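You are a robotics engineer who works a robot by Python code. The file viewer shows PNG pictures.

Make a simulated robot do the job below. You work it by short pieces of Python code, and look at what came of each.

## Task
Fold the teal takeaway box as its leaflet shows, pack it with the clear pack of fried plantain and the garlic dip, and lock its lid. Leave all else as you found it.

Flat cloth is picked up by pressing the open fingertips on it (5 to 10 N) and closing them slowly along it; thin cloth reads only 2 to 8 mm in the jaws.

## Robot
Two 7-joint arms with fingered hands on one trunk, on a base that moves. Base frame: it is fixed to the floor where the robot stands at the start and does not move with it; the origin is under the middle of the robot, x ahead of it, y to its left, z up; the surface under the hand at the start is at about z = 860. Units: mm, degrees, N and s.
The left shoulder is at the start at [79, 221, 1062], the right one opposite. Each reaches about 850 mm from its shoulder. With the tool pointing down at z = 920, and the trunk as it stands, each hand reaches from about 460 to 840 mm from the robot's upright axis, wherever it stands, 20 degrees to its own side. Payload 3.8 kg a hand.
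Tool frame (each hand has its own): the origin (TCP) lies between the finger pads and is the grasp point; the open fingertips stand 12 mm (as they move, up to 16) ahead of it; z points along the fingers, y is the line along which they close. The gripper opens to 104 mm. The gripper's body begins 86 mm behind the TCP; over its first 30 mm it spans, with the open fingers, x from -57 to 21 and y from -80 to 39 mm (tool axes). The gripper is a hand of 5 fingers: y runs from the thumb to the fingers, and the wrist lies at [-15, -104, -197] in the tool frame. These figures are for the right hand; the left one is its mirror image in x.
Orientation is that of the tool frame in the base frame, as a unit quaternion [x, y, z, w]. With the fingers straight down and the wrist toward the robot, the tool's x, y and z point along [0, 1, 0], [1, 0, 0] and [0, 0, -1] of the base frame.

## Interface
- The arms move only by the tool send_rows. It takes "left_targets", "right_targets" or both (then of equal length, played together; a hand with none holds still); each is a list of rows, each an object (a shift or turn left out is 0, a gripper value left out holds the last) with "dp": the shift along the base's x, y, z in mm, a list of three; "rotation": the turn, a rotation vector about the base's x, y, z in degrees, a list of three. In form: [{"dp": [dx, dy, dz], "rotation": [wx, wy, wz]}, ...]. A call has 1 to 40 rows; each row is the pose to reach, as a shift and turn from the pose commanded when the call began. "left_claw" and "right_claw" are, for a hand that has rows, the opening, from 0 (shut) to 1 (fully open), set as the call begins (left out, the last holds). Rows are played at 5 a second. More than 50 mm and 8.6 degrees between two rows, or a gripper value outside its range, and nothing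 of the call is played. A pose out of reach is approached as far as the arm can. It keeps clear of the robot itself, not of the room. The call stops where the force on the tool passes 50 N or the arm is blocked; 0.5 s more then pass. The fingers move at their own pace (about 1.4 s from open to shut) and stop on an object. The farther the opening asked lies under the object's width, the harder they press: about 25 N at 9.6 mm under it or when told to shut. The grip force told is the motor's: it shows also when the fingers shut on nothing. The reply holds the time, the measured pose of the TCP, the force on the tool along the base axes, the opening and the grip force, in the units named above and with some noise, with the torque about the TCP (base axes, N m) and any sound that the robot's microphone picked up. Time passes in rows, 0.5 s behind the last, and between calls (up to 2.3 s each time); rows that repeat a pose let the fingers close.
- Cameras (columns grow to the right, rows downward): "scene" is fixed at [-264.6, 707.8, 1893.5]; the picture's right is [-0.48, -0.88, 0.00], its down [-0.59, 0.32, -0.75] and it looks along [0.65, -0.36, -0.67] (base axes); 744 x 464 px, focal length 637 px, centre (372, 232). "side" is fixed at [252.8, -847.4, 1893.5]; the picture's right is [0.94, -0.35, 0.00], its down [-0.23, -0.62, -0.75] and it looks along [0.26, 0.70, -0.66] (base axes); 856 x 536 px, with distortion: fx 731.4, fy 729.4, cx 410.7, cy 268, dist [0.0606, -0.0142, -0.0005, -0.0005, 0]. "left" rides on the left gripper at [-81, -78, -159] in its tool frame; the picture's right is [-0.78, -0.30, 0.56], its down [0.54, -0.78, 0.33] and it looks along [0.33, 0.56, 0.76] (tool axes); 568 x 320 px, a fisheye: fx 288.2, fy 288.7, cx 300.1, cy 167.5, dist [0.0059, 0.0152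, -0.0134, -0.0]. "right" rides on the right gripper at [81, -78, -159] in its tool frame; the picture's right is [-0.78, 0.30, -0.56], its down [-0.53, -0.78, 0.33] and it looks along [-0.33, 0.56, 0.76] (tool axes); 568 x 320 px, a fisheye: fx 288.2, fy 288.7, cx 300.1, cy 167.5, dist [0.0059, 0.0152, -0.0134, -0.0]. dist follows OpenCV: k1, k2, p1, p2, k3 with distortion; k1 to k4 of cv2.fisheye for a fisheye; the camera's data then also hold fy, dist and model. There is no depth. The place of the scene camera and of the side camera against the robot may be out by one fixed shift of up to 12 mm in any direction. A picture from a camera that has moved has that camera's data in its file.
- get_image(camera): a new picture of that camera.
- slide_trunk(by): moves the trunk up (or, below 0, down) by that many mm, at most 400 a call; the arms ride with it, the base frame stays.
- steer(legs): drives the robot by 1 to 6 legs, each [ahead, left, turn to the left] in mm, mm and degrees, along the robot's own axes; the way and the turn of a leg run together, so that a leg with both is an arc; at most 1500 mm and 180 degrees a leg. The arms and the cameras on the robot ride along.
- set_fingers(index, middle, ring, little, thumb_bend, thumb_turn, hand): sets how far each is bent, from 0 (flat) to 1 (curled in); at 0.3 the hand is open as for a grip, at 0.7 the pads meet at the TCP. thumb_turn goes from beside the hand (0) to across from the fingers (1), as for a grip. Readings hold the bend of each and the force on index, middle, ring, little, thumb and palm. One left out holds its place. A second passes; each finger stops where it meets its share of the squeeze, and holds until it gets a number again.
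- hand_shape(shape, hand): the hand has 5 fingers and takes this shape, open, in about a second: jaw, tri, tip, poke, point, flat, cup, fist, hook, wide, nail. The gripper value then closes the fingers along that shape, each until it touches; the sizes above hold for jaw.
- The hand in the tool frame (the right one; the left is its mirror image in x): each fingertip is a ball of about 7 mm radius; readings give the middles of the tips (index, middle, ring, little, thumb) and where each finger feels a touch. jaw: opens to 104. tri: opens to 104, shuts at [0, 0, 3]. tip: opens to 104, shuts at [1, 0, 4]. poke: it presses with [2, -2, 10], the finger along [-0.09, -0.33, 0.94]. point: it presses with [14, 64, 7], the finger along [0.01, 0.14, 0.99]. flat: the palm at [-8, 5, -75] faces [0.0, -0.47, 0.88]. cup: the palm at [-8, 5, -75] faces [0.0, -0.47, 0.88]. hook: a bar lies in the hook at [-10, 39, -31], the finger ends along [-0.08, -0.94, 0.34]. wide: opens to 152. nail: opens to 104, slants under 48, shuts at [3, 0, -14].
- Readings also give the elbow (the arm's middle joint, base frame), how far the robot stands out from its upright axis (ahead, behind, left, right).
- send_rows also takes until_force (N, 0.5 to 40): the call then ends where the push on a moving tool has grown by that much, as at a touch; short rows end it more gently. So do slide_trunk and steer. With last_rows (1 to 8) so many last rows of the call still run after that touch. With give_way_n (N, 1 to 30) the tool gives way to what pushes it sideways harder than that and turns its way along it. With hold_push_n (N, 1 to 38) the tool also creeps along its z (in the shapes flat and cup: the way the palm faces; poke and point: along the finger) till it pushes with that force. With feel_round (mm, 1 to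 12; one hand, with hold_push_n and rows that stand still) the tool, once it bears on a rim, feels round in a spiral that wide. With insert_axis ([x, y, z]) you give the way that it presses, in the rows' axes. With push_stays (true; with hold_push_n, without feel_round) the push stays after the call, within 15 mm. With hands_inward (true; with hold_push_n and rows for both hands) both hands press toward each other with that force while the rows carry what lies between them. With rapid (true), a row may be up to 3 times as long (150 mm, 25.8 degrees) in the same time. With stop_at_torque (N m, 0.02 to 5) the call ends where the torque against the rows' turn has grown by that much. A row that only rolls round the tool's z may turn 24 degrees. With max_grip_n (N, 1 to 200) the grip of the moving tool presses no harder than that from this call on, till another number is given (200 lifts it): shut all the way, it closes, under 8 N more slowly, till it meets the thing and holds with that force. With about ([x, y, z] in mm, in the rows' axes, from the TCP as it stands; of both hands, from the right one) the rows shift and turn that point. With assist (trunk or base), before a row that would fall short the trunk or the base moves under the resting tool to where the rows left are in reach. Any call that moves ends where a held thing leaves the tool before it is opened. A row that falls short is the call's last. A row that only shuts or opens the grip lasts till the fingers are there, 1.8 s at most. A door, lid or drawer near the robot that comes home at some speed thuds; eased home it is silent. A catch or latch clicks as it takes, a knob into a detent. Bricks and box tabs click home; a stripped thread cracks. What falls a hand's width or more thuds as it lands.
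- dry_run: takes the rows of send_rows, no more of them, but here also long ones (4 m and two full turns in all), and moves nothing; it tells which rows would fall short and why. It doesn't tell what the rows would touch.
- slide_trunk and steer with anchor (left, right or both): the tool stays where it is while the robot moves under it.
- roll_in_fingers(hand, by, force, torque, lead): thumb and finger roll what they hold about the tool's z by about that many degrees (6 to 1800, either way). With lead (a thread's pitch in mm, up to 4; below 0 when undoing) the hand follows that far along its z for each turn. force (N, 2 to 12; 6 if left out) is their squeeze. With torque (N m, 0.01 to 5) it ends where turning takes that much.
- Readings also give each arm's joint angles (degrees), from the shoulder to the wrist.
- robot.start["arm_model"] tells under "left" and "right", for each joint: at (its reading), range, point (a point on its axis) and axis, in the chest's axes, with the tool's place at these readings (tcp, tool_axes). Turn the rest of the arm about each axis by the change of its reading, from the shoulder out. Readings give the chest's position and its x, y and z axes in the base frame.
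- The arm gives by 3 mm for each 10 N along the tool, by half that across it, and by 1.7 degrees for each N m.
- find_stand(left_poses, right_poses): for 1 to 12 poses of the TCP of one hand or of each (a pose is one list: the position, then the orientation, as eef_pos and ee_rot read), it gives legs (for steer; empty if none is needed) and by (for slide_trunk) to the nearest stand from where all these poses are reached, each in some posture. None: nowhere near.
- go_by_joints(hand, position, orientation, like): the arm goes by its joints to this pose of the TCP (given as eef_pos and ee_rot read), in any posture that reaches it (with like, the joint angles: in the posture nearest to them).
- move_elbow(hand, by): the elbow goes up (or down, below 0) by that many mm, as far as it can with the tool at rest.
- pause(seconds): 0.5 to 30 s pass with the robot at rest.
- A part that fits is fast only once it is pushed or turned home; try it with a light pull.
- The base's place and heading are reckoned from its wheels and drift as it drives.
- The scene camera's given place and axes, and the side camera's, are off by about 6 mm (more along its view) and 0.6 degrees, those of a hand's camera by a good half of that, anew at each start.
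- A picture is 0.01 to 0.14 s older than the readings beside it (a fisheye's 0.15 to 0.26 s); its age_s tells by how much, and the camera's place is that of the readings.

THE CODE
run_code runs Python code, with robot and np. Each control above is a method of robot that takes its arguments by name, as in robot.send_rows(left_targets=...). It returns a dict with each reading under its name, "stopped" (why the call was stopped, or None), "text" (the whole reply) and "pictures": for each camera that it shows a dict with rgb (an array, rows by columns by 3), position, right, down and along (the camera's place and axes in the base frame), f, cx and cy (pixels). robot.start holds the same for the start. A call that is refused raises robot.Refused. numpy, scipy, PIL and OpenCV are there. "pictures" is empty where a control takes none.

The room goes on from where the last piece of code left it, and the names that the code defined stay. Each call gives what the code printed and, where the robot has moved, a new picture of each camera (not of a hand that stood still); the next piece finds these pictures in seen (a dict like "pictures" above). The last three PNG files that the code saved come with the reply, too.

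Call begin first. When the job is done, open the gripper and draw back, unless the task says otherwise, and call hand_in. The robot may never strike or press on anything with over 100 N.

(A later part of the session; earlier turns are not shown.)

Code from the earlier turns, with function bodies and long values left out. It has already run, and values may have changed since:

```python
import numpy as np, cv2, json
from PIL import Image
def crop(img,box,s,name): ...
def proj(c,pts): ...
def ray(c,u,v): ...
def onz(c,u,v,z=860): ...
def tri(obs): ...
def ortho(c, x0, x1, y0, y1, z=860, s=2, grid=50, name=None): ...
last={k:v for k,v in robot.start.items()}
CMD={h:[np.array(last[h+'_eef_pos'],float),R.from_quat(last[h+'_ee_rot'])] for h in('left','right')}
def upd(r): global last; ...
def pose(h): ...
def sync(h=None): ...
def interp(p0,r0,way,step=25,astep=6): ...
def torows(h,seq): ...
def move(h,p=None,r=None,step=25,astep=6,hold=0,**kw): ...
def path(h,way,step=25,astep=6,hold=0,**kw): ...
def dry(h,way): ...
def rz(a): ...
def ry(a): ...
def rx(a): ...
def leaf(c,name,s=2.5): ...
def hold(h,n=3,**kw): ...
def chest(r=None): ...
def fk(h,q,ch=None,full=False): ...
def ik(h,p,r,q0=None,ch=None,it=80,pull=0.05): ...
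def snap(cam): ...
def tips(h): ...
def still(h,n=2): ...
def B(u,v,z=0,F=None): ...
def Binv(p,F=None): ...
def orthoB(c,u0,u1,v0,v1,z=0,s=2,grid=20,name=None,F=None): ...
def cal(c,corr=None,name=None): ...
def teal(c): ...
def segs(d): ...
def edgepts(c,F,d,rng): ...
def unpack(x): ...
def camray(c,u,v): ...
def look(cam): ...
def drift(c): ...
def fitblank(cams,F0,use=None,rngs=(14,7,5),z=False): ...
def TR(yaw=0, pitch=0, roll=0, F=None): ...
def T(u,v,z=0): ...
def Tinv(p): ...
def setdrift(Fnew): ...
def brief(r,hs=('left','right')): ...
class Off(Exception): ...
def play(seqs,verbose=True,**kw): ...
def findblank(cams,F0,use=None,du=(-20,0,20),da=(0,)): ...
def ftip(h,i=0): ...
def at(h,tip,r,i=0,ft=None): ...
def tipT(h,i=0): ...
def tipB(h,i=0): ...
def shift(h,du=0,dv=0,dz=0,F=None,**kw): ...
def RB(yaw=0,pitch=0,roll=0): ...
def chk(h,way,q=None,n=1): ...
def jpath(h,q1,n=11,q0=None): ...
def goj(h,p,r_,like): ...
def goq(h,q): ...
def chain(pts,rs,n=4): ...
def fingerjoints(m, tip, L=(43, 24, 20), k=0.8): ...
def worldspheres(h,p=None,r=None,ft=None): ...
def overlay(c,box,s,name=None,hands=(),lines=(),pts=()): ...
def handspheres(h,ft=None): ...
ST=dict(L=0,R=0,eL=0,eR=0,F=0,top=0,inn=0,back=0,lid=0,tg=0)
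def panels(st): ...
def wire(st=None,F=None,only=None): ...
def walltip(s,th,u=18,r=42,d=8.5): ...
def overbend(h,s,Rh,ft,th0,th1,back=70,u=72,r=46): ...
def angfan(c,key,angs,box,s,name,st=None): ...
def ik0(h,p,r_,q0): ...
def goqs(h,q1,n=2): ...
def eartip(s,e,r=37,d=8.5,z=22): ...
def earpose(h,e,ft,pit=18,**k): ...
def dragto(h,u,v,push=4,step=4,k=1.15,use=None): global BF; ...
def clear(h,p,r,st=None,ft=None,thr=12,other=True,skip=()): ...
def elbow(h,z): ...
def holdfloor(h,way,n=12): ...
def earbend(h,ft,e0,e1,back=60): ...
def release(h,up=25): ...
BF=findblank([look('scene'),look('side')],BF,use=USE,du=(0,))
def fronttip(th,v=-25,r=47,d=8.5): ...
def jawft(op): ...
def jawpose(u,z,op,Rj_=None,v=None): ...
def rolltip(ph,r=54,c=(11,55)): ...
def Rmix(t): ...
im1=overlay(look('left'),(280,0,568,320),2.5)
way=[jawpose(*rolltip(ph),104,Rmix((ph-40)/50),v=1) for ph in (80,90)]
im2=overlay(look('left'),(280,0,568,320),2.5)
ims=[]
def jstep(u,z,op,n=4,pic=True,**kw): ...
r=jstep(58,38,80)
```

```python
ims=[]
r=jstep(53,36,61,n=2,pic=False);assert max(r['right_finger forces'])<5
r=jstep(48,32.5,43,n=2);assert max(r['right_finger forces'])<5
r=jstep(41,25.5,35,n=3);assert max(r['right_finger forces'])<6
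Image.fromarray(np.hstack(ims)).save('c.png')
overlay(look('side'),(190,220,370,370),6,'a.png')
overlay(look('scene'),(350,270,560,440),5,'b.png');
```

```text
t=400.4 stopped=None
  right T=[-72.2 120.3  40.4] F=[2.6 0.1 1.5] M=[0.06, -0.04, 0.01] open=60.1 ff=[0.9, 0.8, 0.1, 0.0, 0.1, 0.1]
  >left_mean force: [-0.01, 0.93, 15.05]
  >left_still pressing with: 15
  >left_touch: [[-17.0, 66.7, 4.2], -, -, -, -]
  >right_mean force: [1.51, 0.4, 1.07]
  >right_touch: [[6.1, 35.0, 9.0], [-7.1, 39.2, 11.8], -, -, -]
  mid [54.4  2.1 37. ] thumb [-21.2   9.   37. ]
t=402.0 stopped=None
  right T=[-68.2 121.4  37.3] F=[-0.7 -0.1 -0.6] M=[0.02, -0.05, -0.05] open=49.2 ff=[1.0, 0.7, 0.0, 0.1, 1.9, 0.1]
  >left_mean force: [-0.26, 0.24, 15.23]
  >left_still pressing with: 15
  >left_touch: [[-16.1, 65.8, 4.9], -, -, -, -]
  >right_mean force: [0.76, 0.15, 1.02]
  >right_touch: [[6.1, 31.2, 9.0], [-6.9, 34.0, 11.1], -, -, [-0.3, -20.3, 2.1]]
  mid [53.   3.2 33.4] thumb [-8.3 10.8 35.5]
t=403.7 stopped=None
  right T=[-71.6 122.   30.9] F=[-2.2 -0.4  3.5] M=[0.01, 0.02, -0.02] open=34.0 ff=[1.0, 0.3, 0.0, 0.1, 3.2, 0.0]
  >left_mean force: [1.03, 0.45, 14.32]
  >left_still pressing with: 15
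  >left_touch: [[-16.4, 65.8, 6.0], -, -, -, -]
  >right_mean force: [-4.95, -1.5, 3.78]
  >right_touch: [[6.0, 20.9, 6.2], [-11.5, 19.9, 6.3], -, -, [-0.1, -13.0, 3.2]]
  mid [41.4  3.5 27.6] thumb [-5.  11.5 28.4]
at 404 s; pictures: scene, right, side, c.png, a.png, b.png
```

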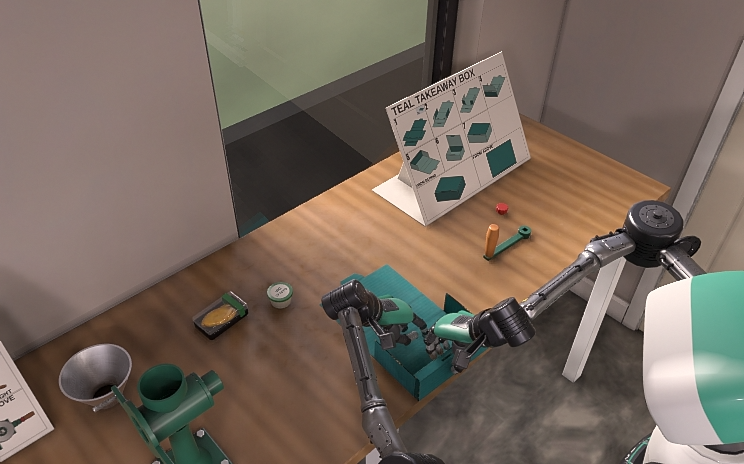

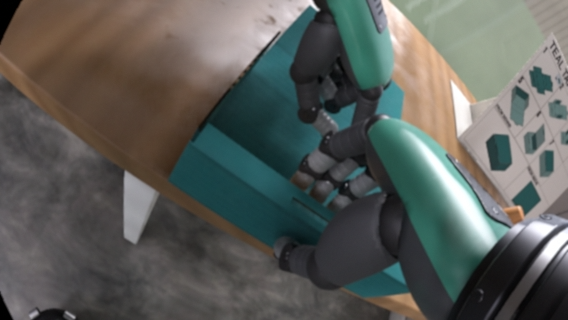

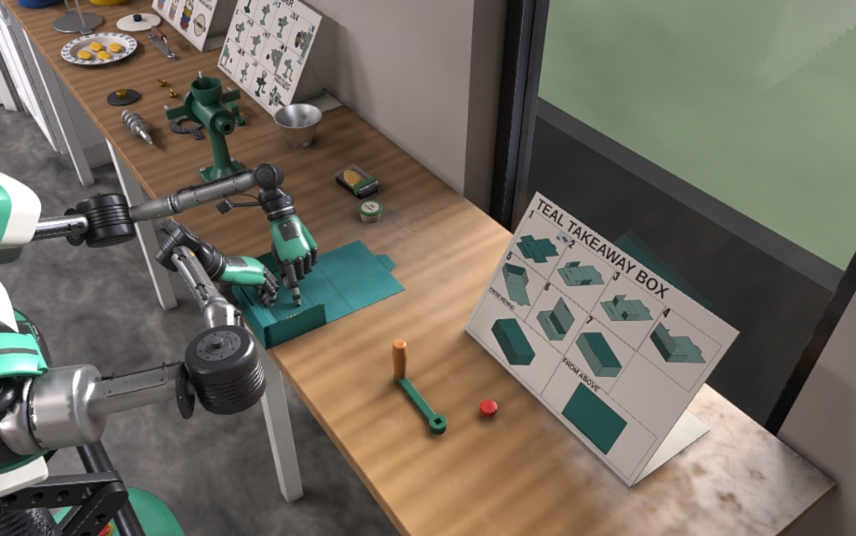

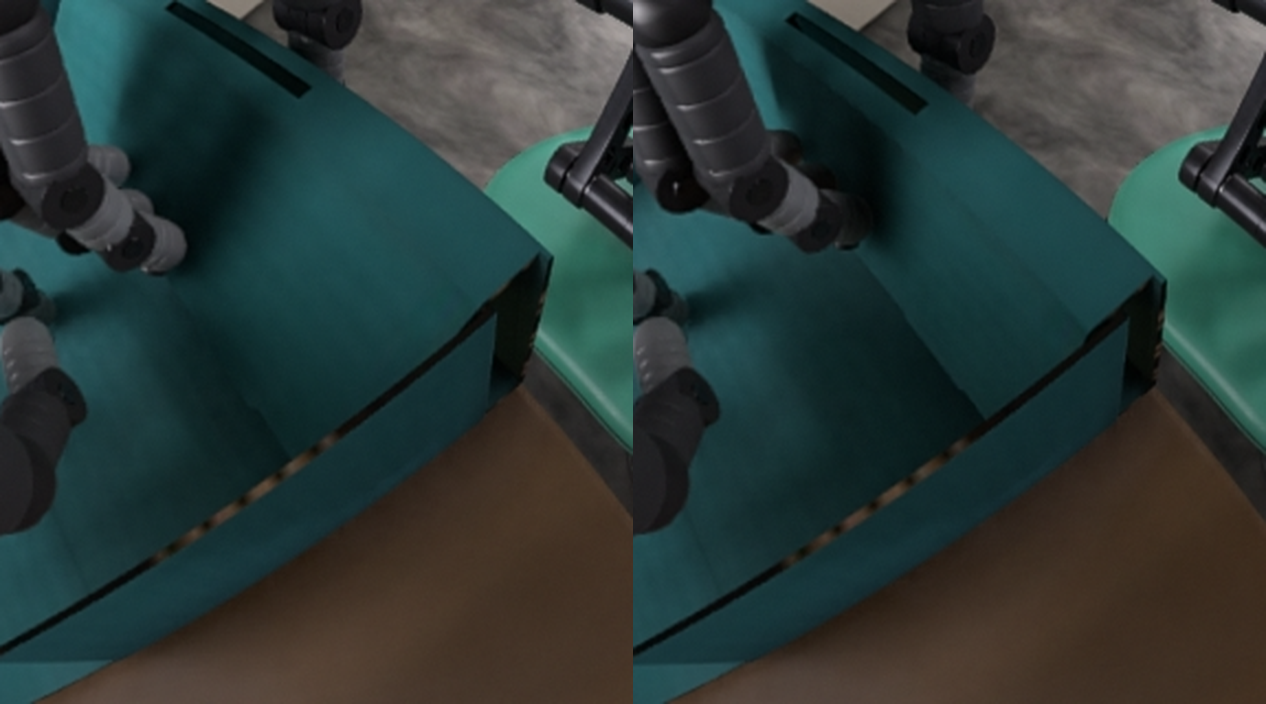

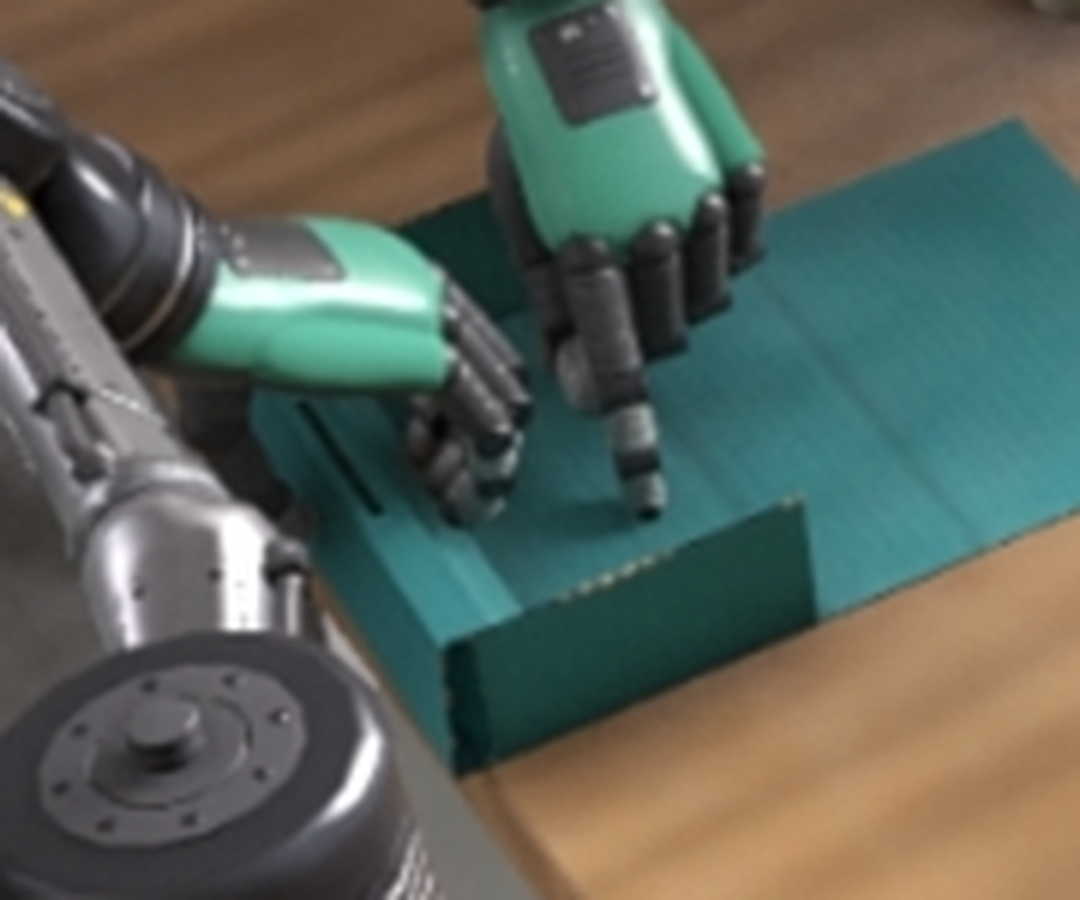

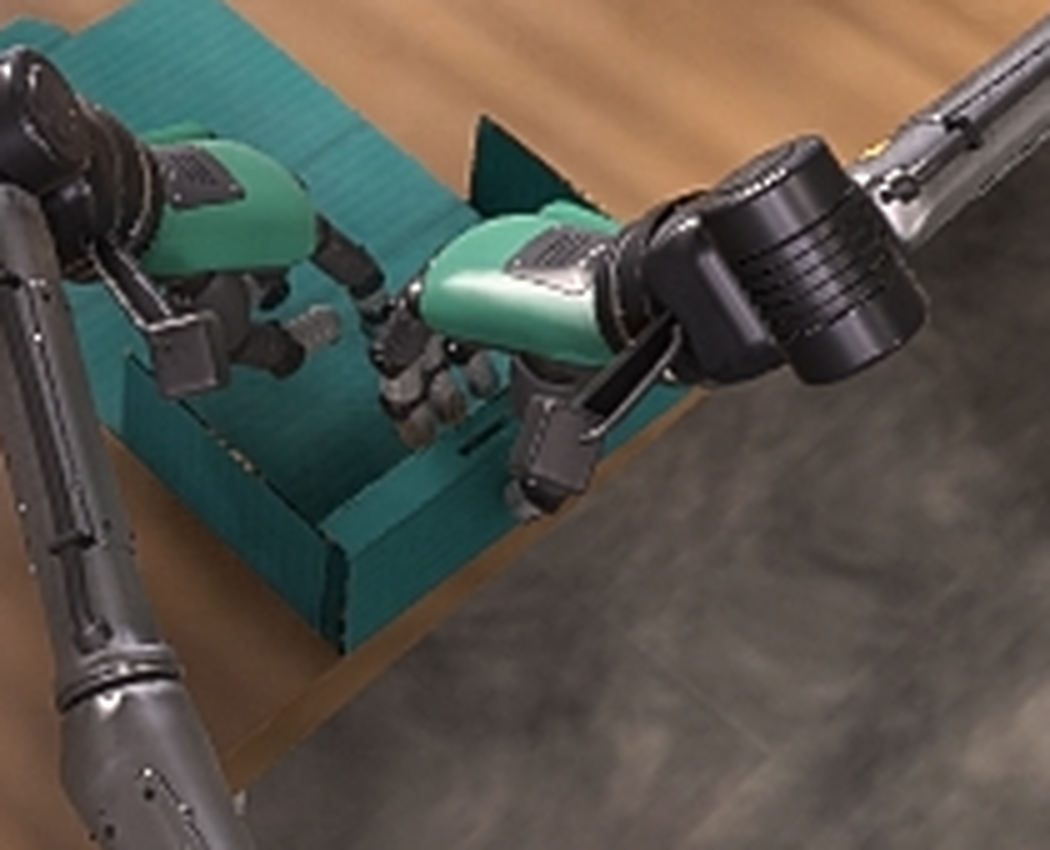

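```python
ims=[]
r=jstep(33,22,28,n=3,max_grip_n=12);print(r['right_grip_force'])
assert max(r['right_finger forces'])<9
r=jstep(26.5,20,21,n=3);print(r['right_grip_force'])
Image.fromarray(np.hstack(ims)).save('c.png')
overlay(look('side'),(190,220,370,370),6,'a.png')
overlay(look('right'),(120,40,400,320),3.5,'b.png');
```

```text
t=405.9 stopped=None
  right T=[-76.9 121.1  26.9] F=[-0.9 -0.1  2.4] M=[0.03, 0.01, -0.04] open=30.8 ff=[1.0, 0.4, 0.3, 0.0, 3.2, 0.0]
  >left_mean force: [0.98, 1.03, 14.51]
  >left_still pressing with: 15
  >left_touch: [[-16.0, 66.2, 5.7], -, -, -, -]
  >right_mean force: [-2.26, -0.88, 3.73]
  >right_touch: [[5.9, 18.2, 3.8], -, -, -, [0.1, -10.2, 1.2]]
  mid [33.8  2.3 24. ] thumb [-7.4 10.8 24.7]
6.3
t=407.3 stopped=None
  right T=[-78.1 120.9  25.1] F=[ 0.3 -1.9  4.9] M=[0.05, -0.09, 0.01] open=28.2 ff=[5.6, 2.6, 1.1, 0.0, 7.9, 0.0]
  >left_mean force: [1.35, 0.64, 14.79]
  >left_still pressing with: 15
  >left_touch: [[-17.3, 66.2, 5.3], -, -, -, -]
  >right_mean force: [0.64, -0.41, 5.55]
  >right_touch: [[6.0, 17.9, 4.4], [-10.6, 16.6, 4.8], [-27.0, 15.8, 1.3], -, [0.5, -9.2, 2.2]]
  mid [31.2  0.9 21.6] thumb [-7.3 10.2 22.7]
12.3
at 407 s; pictures: scene, right, side, c.png, a.png, b.png
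```

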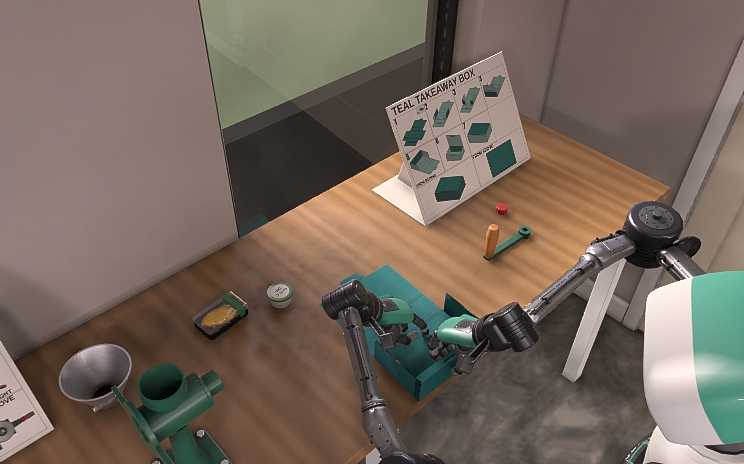

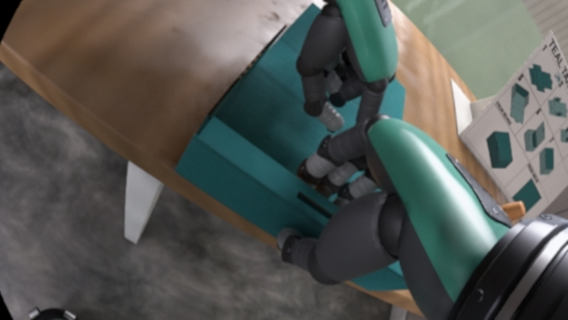

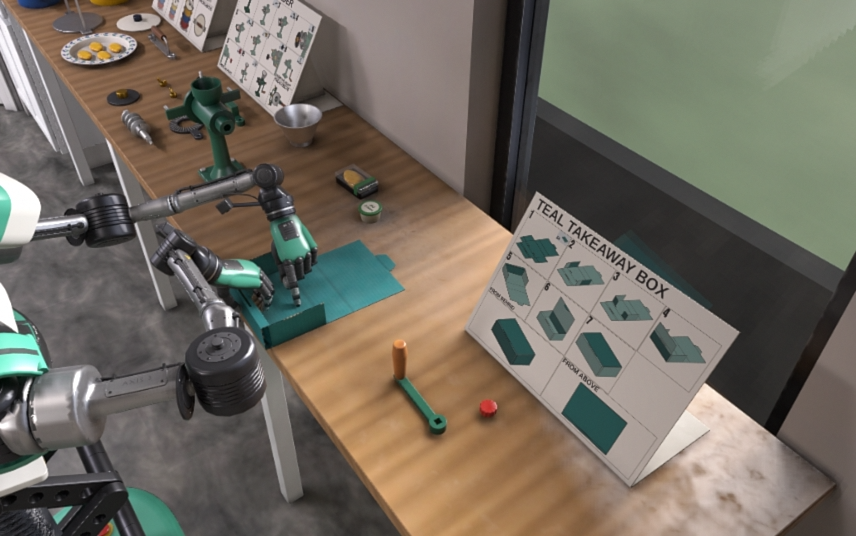

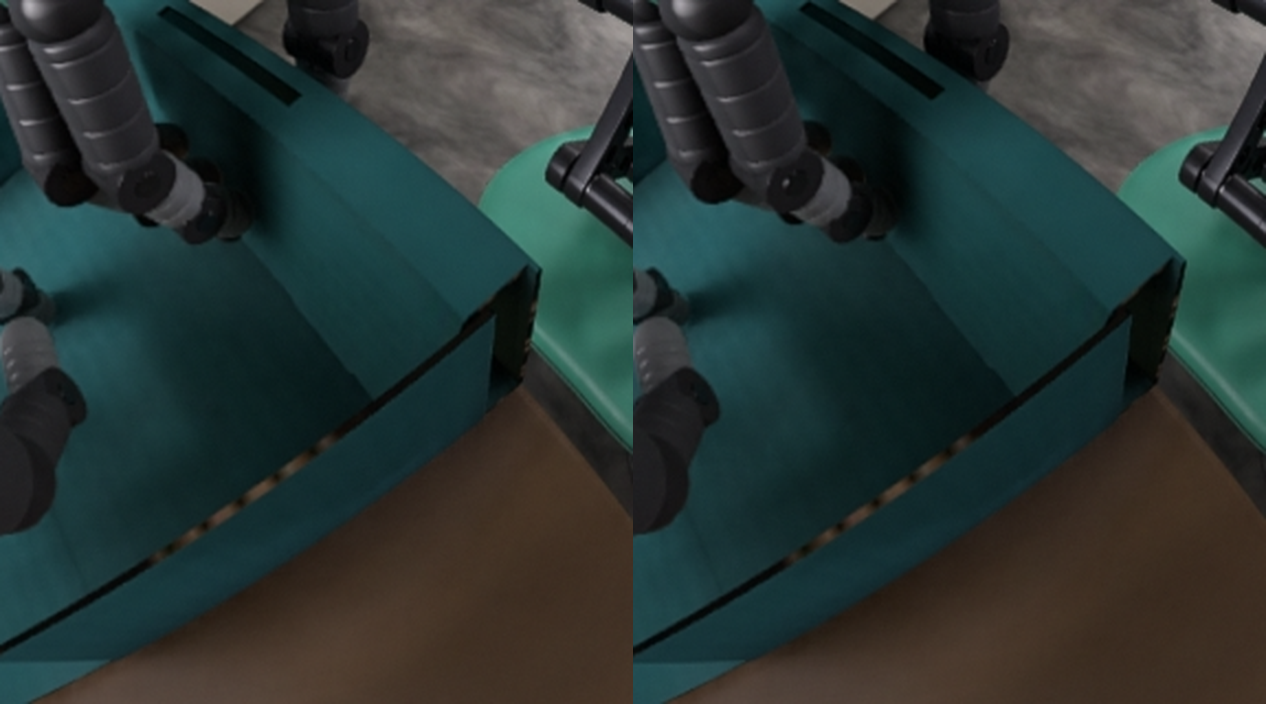

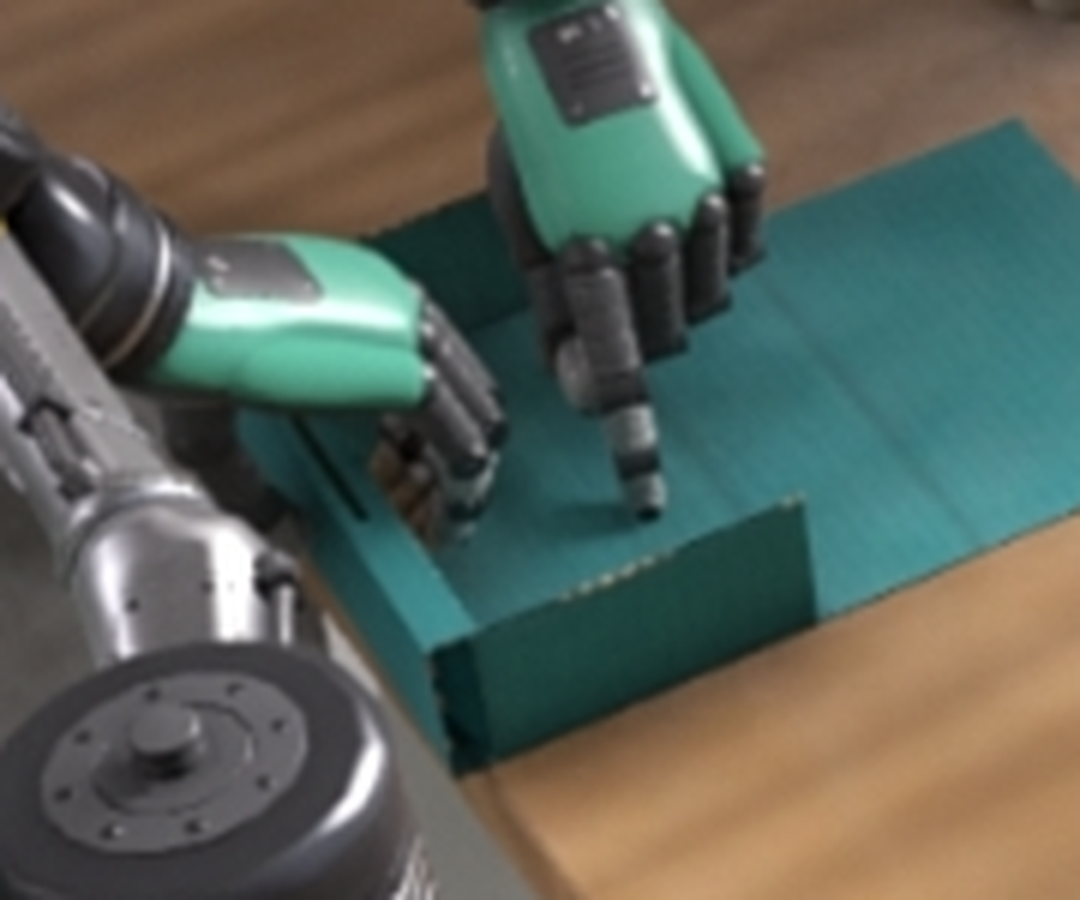

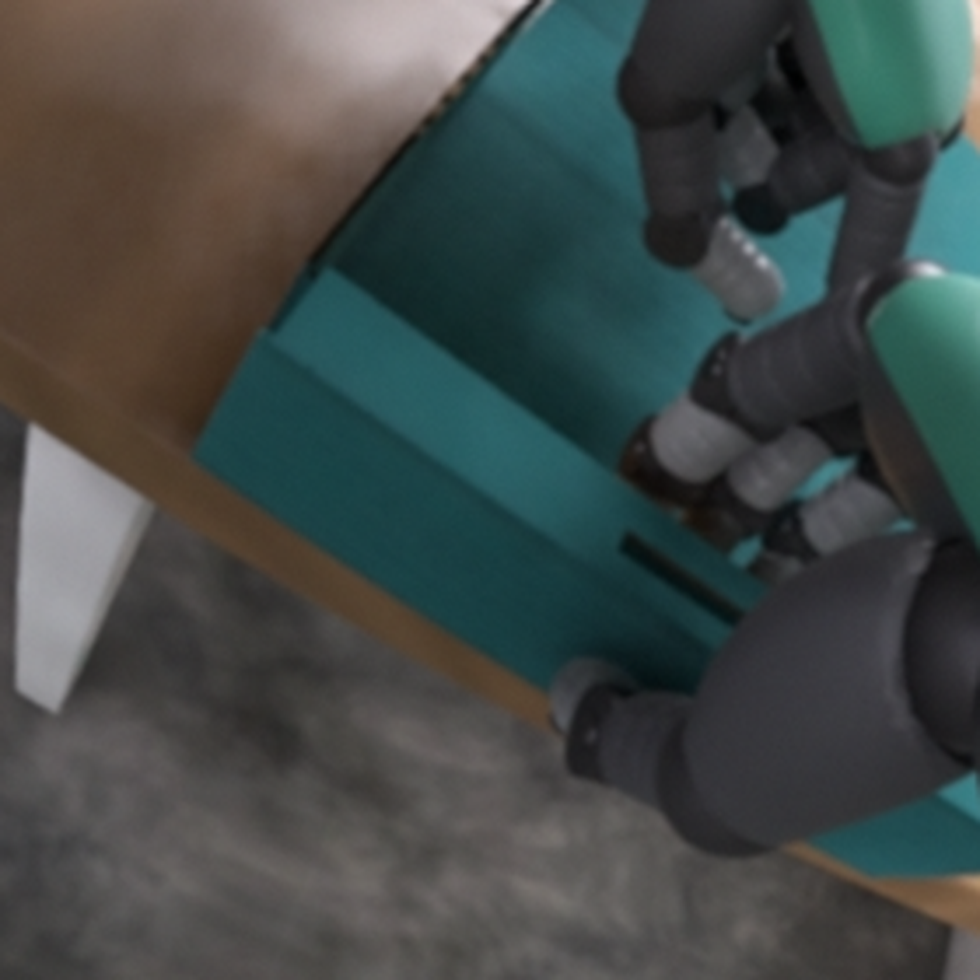

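```python
ims=[]
r=jstep(25.5,22.5,21,n=3);print(r['right_grip_force'])
r=jstep(25,23.5,17,n=3);print(r['right_grip_force'])
Image.fromarray(np.hstack(ims)).save('c.png')
```

```text
t=408.7 stopped=None
  right T=[-79.  121.1  26.8] F=[ 0.9 -0.5  1.9] M=[0.02, -0.1, 0.01] open=27.1 ff=[4.6, 3.1, 0.7, 0.0, 6.7, 0.1]
  >left_mean force: [0.16, -0.29, 14.22]
  >left_still pressing with: 15
  >left_touch: [[-16.8, 67.8, 4.8], -, -, -, -]
  >right_mean force: [1.55, 0.01, 2.0]
  >right_touch: [[6.1, 18.0, 4.6], [-10.7, 16.1, 4.6], [-26.7, 15.4, 1.2], -, [0.1, -7.8, 1.5]]
  mid [29.4  2.2 24.6] thumb [-6.3 10.2 25.3]
11.6
t=410.5 stopped=None
  right T=[-80.4 122.5  28.1] F=[-3.1 -1.5 -0.5] M=[0.0, 0.03, -0.03] open=21.9 ff=[2.2, 1.3, 0.0, 0.0, 6.3, 0.1]
  >left_mean force: [0.85, 1.66, 15.35]
  >left_still pressing with: 15
  >left_touch: [[-15.4, 65.8, 4.4], -, -, -, -]
  >right_mean force: [-2.68, -1.34, 0.21]
  >right_touch: [[5.6, 12.5, 2.6], [-9.4, 12.2, 0.9], -, -, [0.5, -5.1, 2.3]]
  mid [24.5  2.9 25.8] thumb [-4.9 11.9 25.9]
12.0
at 411 s; pictures: scene, right, side, c.png
```

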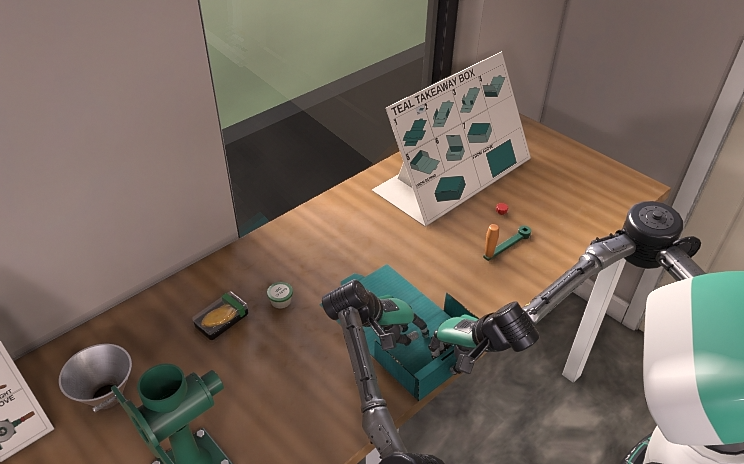

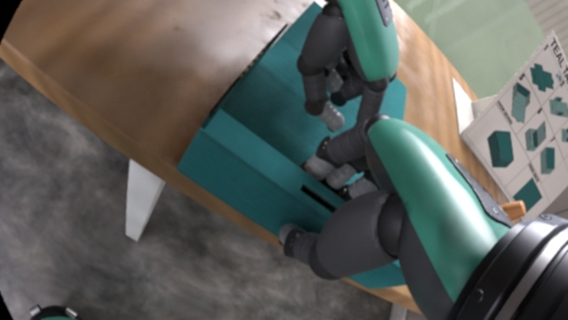

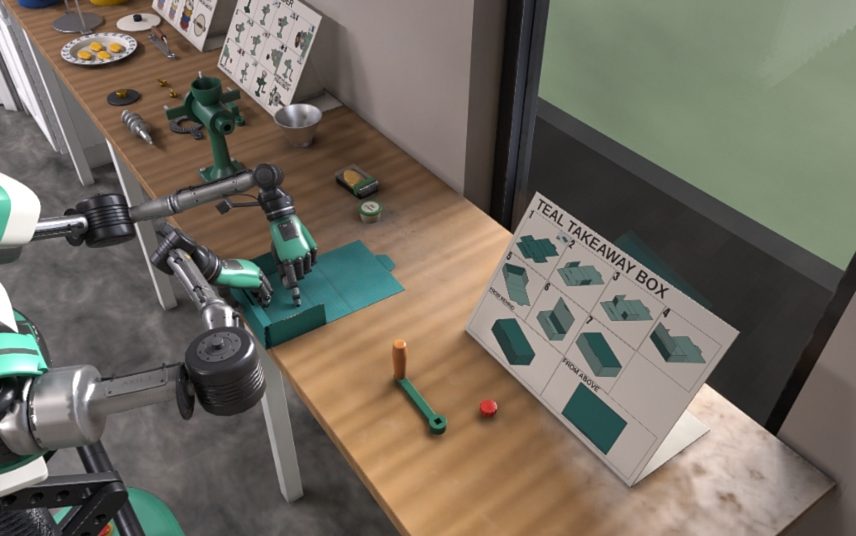

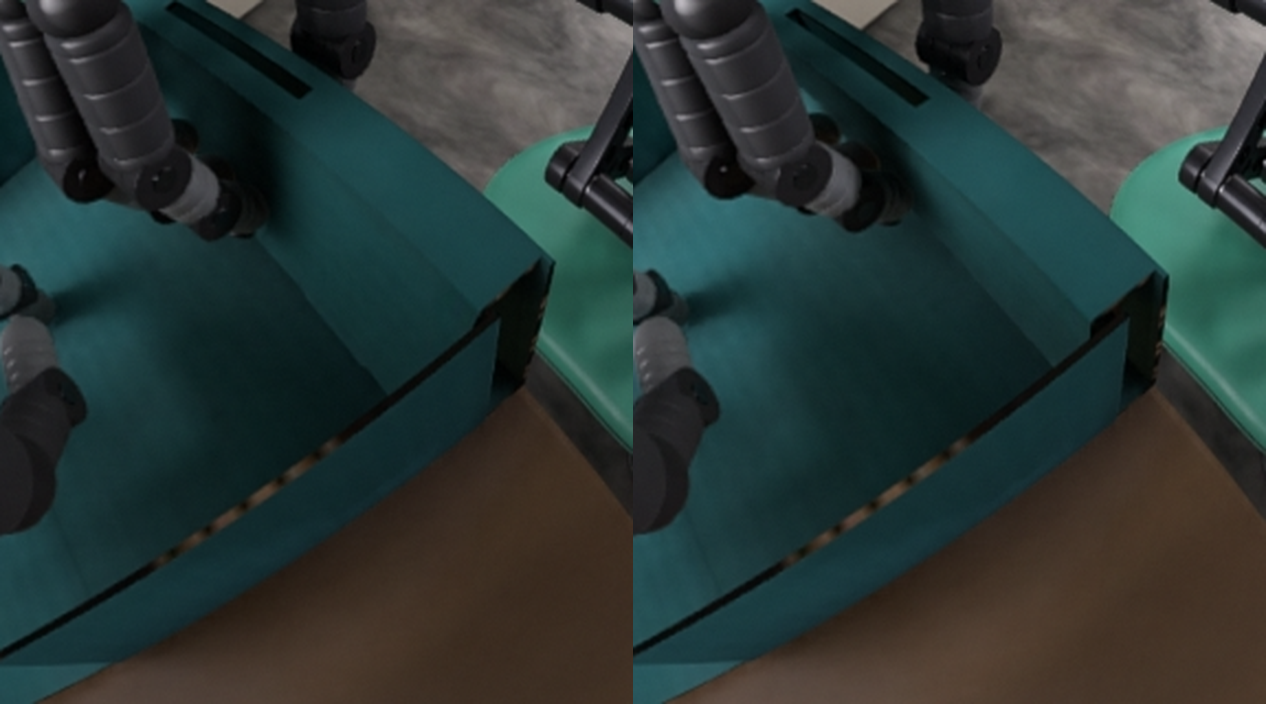

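```python
print(last['text'])
ims=[overlay(look('left'),(330,0,540,210),3.3)]
r=shift('right',-2,0,-2,F=BF,step=1,hold=3);print(Binv(tips('right'))[[1,4]],r['right_grip_force'])
ims.append(overlay(look('left'),(330,0,540,210),3.3))
Image.fromarray(np.hstack(ims)).save('c.png')
print(r['text'])
```

```text
time: 410.5
left_eef_pos: [415.3, 273.2, 864.7]
left_ee_rot: [0.998, 0.059, 0.002, 0.018]
left_contact_force: [1.4, 1.8, 16.3]
left_mean force: [0.85, 1.66, 15.35]
left_still pressing with: 15
left_torque: [-1.06, 0.11, 0.06]
left_opening: 0.2
left_grip_force: 0.1
left_shape: point
left_bend: [0.29, 1.0, 1.0, 1.0, 0.99, 0.87]
left_finger forces: [15.7, 0.0, 0.0, 0.0, 0.0, 0.0]
left_fingertips: [[-14.4, 63.7, -0.9], [10.2, -6.7, -57.1], [24.8, -10.3, -63.2], [37.6, -10.4, -67.5], [-17.9, 30.1, -27.3]]
left_touch: [[-15.4, 65.8, 4.4], -, -, -, -]
left_joint angles: [75.2, 13.0, -44.5, 57.2, 82.6, -89.0, -65.4]
left_elbow: [100.7, 441.2, 996.8]
right_eef_pos: [306.9, 220.5, 889.8]
right_ee_rot: [0.611, 0.792, -0.001, -0.001]
right_contact_force: [-2.6, -2.2, -0.5]
right_mean force: [-2.68, -1.34, 0.21]
right_torque: [0.0, 0.03, -0.03]
right_opening: 21.9
right_grip_force: 12.0
right_shape: jaw
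right_bend: [0.63, 0.63, 0.62, 0.63, 0.65, 1.0]
right_finger forces: [2.2, 1.3, 0.0, 0.0, 6.3, 0.1]
right_fingertips: [[6.3, 18.0, 2.7], [-10.8, 18.5, 2.3], [-28.7, 18.4, -0.1], [-43.3, 18.9, -11.4], [-0.3, -10.3, 2.2]]
right_touch: [[5.6, 12.5, 2.6], [-9.4, 12.2, 0.9], -, -, [0.5, -5.1, 2.3]]
right_joint angles: [105.3, 29.4, -96.7, 116.6, 54.3, -83.4, 90.9]
right_elbow: [248.1, -146.1, 1119.4]
right joints allow a turn about the tool's z of: [100.0, -230.0]
trunk travel left (down, up): [-186.0, 270.0]
robot x, y, heading: [-157.2, 97.1, 14.5]
stands out: [681.0, 377.0, 353.0, 392.0]
chest position: [-136.0, 104.1, 1109.1]
chest axes: [[0.9502, 0.2463, -0.191], [-0.2509, 0.968, -0.0002], [0.1849, 0.0481, 0.9816]]
t=412.3 stopped=None
  right T=[-79.8 122.5  26.2] F=[-1.9 -0.7  2.2] M=[0.0, 0.03, 0.03] open=21.9 ff=[2.8, 1.9, 1.0, 0.1, 7.4, 0.1]
  >left_mean force: [1.13, 0.72, 15.65]
  >left_still pressing with: 15
  >left_touch: [[-16.8, 65.5, 5.2], -, -, -, -]
  >right_mean force: [-1.1, -1.42, 1.5]
  >right_touch: [[7.1, 12.8, 1.8], [-10.1, 12.4, 1.9], [-26.7, 10.7, 0.3], -, [0.5, -5.5, 1.5]]
[[23.3  2.8 23.7]
 [-4.2 11.8 24. ]] 12.2
time: 412.3
left_eef_pos: [415.5, 273.1, 864.7]
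left_ee_rot: [0.998, 0.06, 0.003, 0.019]
left_contact_force: [1.6, 2.2, 15.3]
left_mean force: [1.13, 0.72, 15.65]
left_still pressing with: 15
left_torque: [-1.08, 0.14, 0.09]
left_opening: 0.2
left_grip_force: 0.1
left_shape: point
left_bend: [0.29, 1.0, 1.0, 1.0, 0.99, 0.87]
left_finger forces: [15.5, 0.0, 0.1, 0.0, 0.0, 0.1]
left_fingertips: [[-13.8, 61.6, 0.2], [10.2, -6.7, -57.1], [24.8, -10.3, -63.2], [37.6, -10.4, -67.5], [-17.9, 30.1, -27.3]]
left_touch: [[-16.8, 65.5, 5.2], -, -, -, -]
left_joint angles: [75.2, 13.0, -44.5, 57.2, 82.6, -89.0, -65.4]
left_elbow: [100.7, 441.2, 996.8]
right_eef_pos: [307.5, 220.6, 887.9]
right_ee_rot: [0.61, 0.792, 0.0, 0.001]
right_contact_force: [-1.7, -1.2, 2.2]
right_mean force: [-1.1, -1.42, 1.5]
right_torque: [0.0, 0.03, 0.03]
right_opening: 21.9
right_grip_force: 12.2
right_shape: jaw
right_bend: [0.63, 0.63, 0.63, 0.63, 0.65, 1.0]
right_finger forces: [2.8, 1.9, 1.0, 0.1, 7.4, 0.1]
right_fingertips: [[6.3, 18.0, 2.7], [-10.8, 16.7, 2.5], [-28.4, 16.6, 0.0], [-43.0, 18.0, -11.2], [-0.3, -10.3, 2.2]]
right_touch: [[7.1, 12.8, 1.8], [-10.1, 12.4, 1.9], [-26.7, 10.7, 0.3], -, [0.5, -5.5, 1.5]]
right_joint angles: [105.2, 29.4, -96.7, 116.9, 53.9, -83.6, 91.1]
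right_elbow: [248.1, -146.1, 1119.4]
right joints allow a turn about the tool's z of: [100.0, -230.0]
trunk travel left (down, up): [-186.0, 270.0]
robot x, y, heading: [-157.1, 97.1, 14.5]
stands out: [681.0, 377.0, 353.0, 393.0]
chest position: [-135.8, 104.1, 1109.1]
chest axes: [[0.9502, 0.2463, -0.1911], [-0.251, 0.968, -0.0002], [0.185, 0.0481, 0.9816]]
at 412 s; pictures: scene, side, c.png
```

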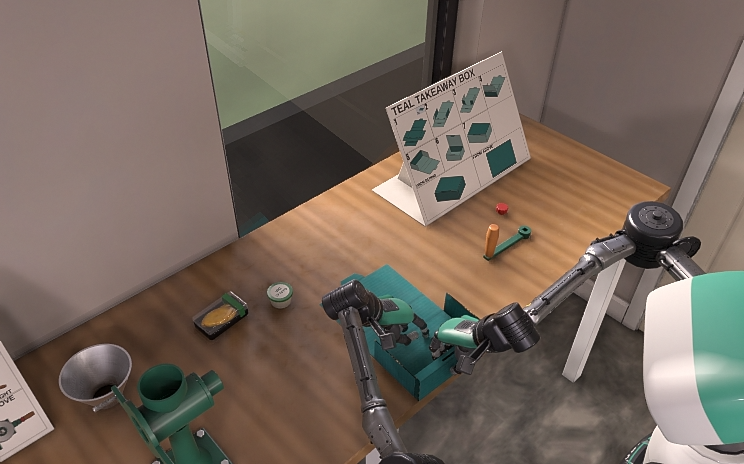

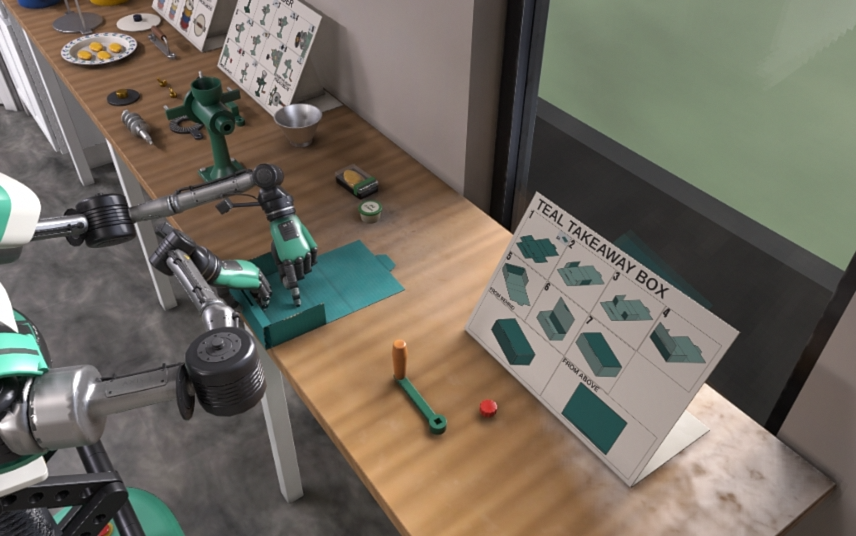

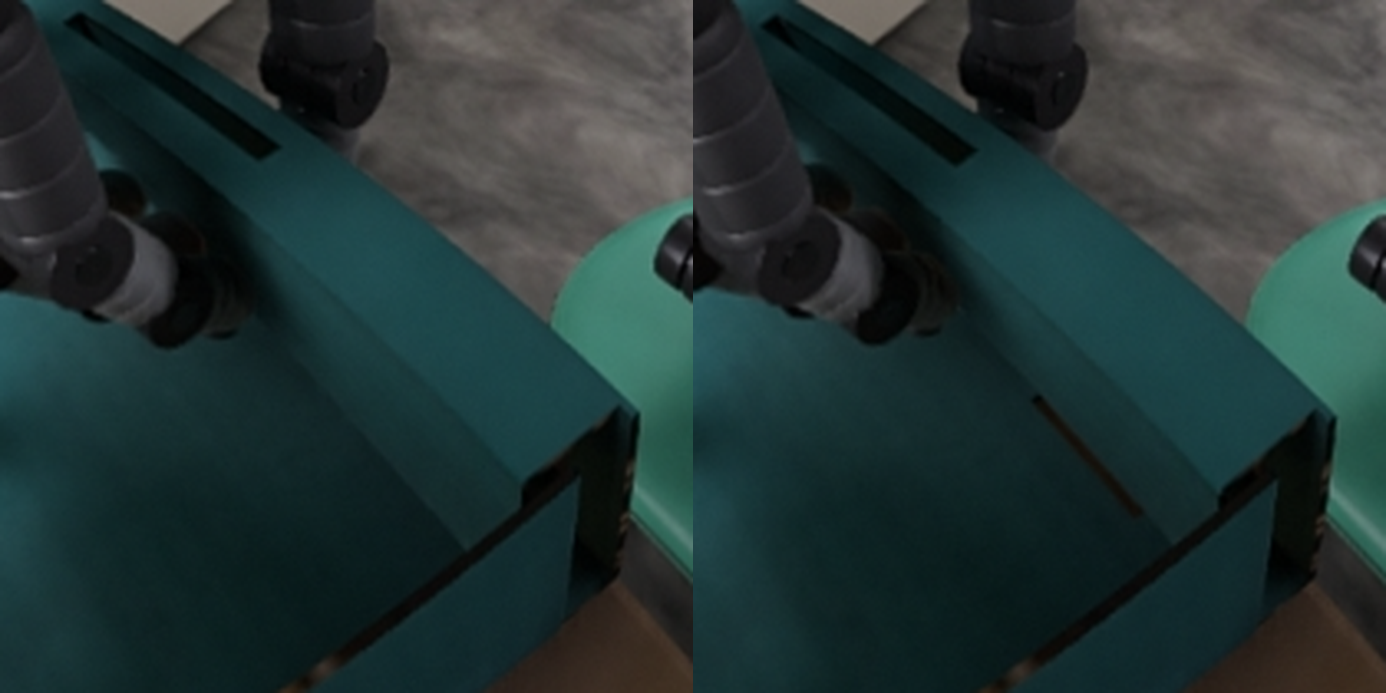

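```python
r=shift('right',-1,0,-2,F=BF,step=1,hold=3);print(Binv(tips('right'))[[1,4]],r['right_grip_force'])
ims=[overlay(look('left'),(330,0,540,210),3.3)]
r=hold('right',5,right_claw=30/104);print(Binv(tips('right'))[[1,4]],r['right_grip_force'])
ims.append(overlay(look('left'),(330,0,540,210),3.3))
Image.fromarray(np.hstack(ims)).save('c.png')
```

```text
t=414.0 stopped=None
  right T=[-80.8 122.6  24.4] F=[2.7 0.3 2.8] M=[-0.01, 0.02, 0.04] open=17.9 ff=[0.5, 0.9, 0.8, 0.5, 1.1, 0.1]
  >left_mean force: [1.25, 1.52, 15.75]
  >left_still pressing with: 15
  >left_touch: [[-15.6, 66.1, 5.7], -, -, -, -]
  >right_mean force: [0.91, -0.4, 3.86]
  >right_touch: [[7.4, 12.9, 4.2], [-9.9, 11.4, 3.2], [-26.3, 10.9, 0.5], [-42.3, 11.2, -11.6], [0.3, -4.8, 2.4]]
  >heard: click, click
[[24.1  2.  21.7]
 [-6.7 11.9 22.1]] 1.5
t=416.2 stopped=None
  right T=[-81.5 121.6  23.8] F=[2.1 0.2 0.3] M=[0.0, -0.04, -0.01] open=29.8 ff=[0.7, 0.4, 0.0, 0.0, 0.0, 0.0]
  >left_mean force: [0.63, 1.3, 15.46]
  >left_still pressing with: 15
  >left_touch: [[-17.7, 66.6, 4.8], -, -, -, -]
  >right_mean force: [0.4, 0.11, 0.35]
  >right_touch: [[5.9, 15.7, 5.2], [-9.8, 14.8, 4.6], -, -, -]
[[ 26.7   1.2  19.6]
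 [-18.9  10.6  20.5]] 0.0
at 416 s; pictures: scene, right, left, side, c.png
```

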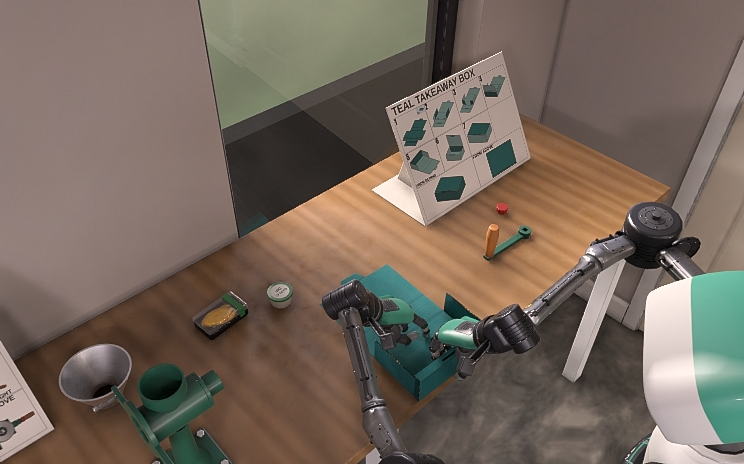

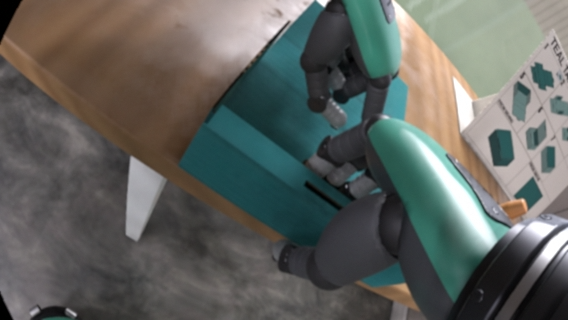

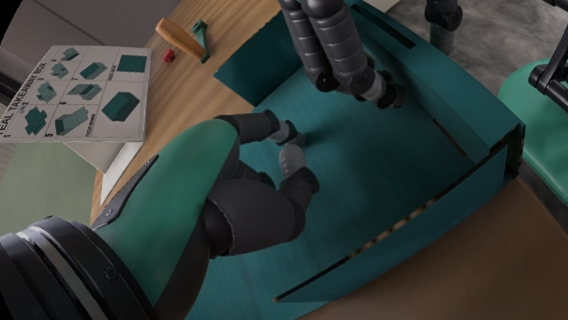

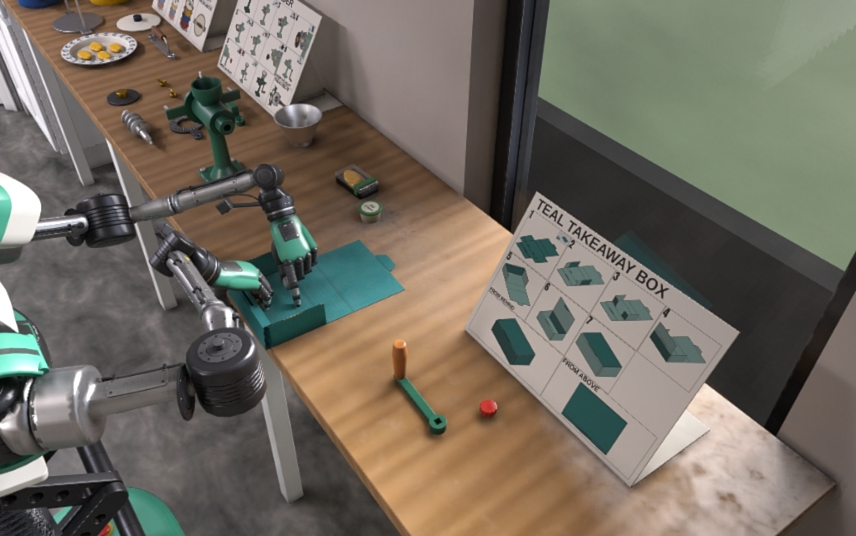

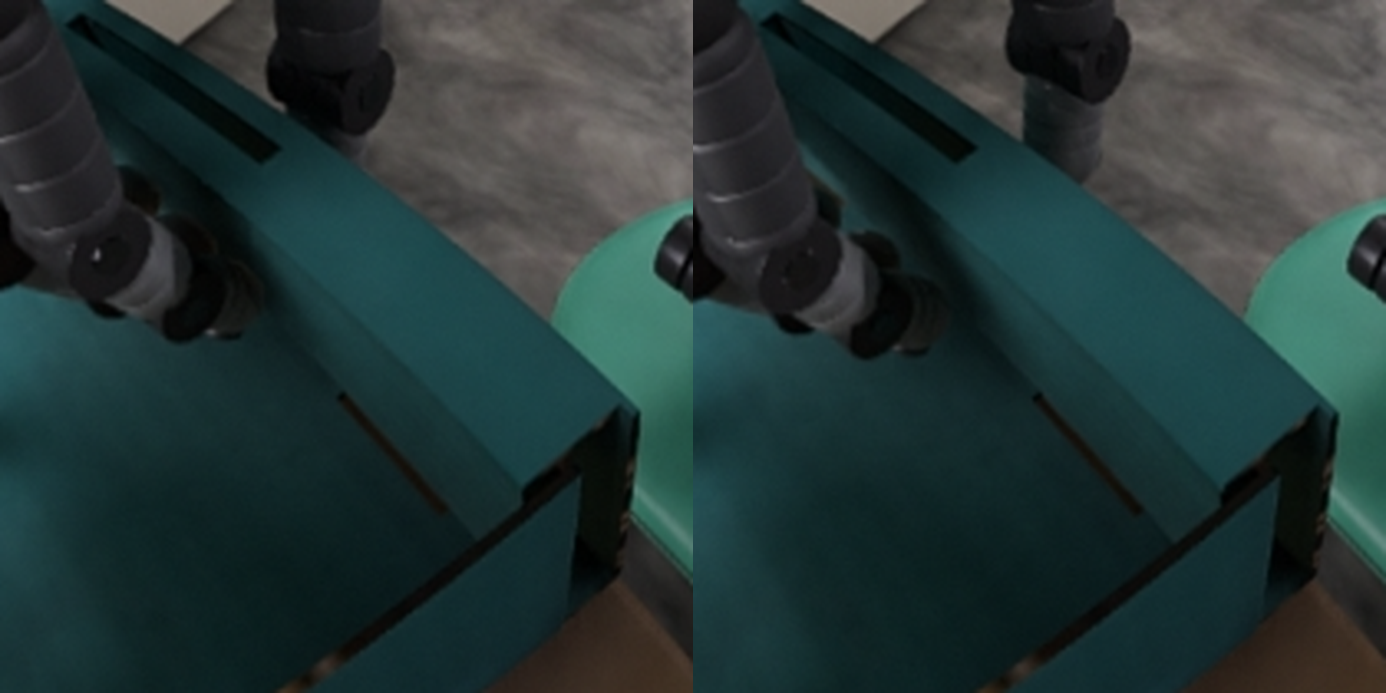

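```python
r=shift('right',4,0,0,F=BF,step=2,hold=3,right_claw=46/104,verbose=False)
r=shift('right',0,0,90,F=BF,step=12)
r=move('right',B(-10,-150,150),RB(12,5),step=30)
release('left',110)
ST.update(F=90,top=90,inn=90,L=89,R=90)
USE=[0,4,6,10,12]
BF=findblank([look('scene'),look('side')],BF,use=USE,du=(0,))
overlay(look('side'),(200,220,420,380),5.5,'a.png',lines=wire())
overlay(look('right'),(0,0,568,320),2.4,'b.png')
overlay(look('left'),(0,0,568,320),2.4,'c.png');
```

```text
t=420.0 stopped=None
  right T=[-77.7 122.1 112.7] F=[0.5 0.8 0.2] M=[0.0, 0.02, 0.01] open=45.4 ff=[0.0, 0.0, 0.0, 0.0, 0.1, 0.0]
  >left_still pressing with: 15
  >left_touch: [[-16.3, 65.7, 5.3], -, -, -, -]
t=422.2 stopped=None
  right T=[-104.9  -37.7  151.1] F=[-0.4 -0.2 -0.5] M=[-0.02, -0.01, -0.02] open=45.4 ff=[0.0, 0.1, 0.1, 0.2, 0.0, 0.0]
  >left_still pressing with: 15
  >left_touch: [[-17.0, 67.2, 5.0], -, -, -, -]
fit [304.4 209.6 861.7] 11.54 [(27, 0.35), (57, 0.12)]
  in T: [-85.5 112.6   0. ] -2.9
at 426 s; pictures: scene, right, left, side, a.png, b.png, c.png
```

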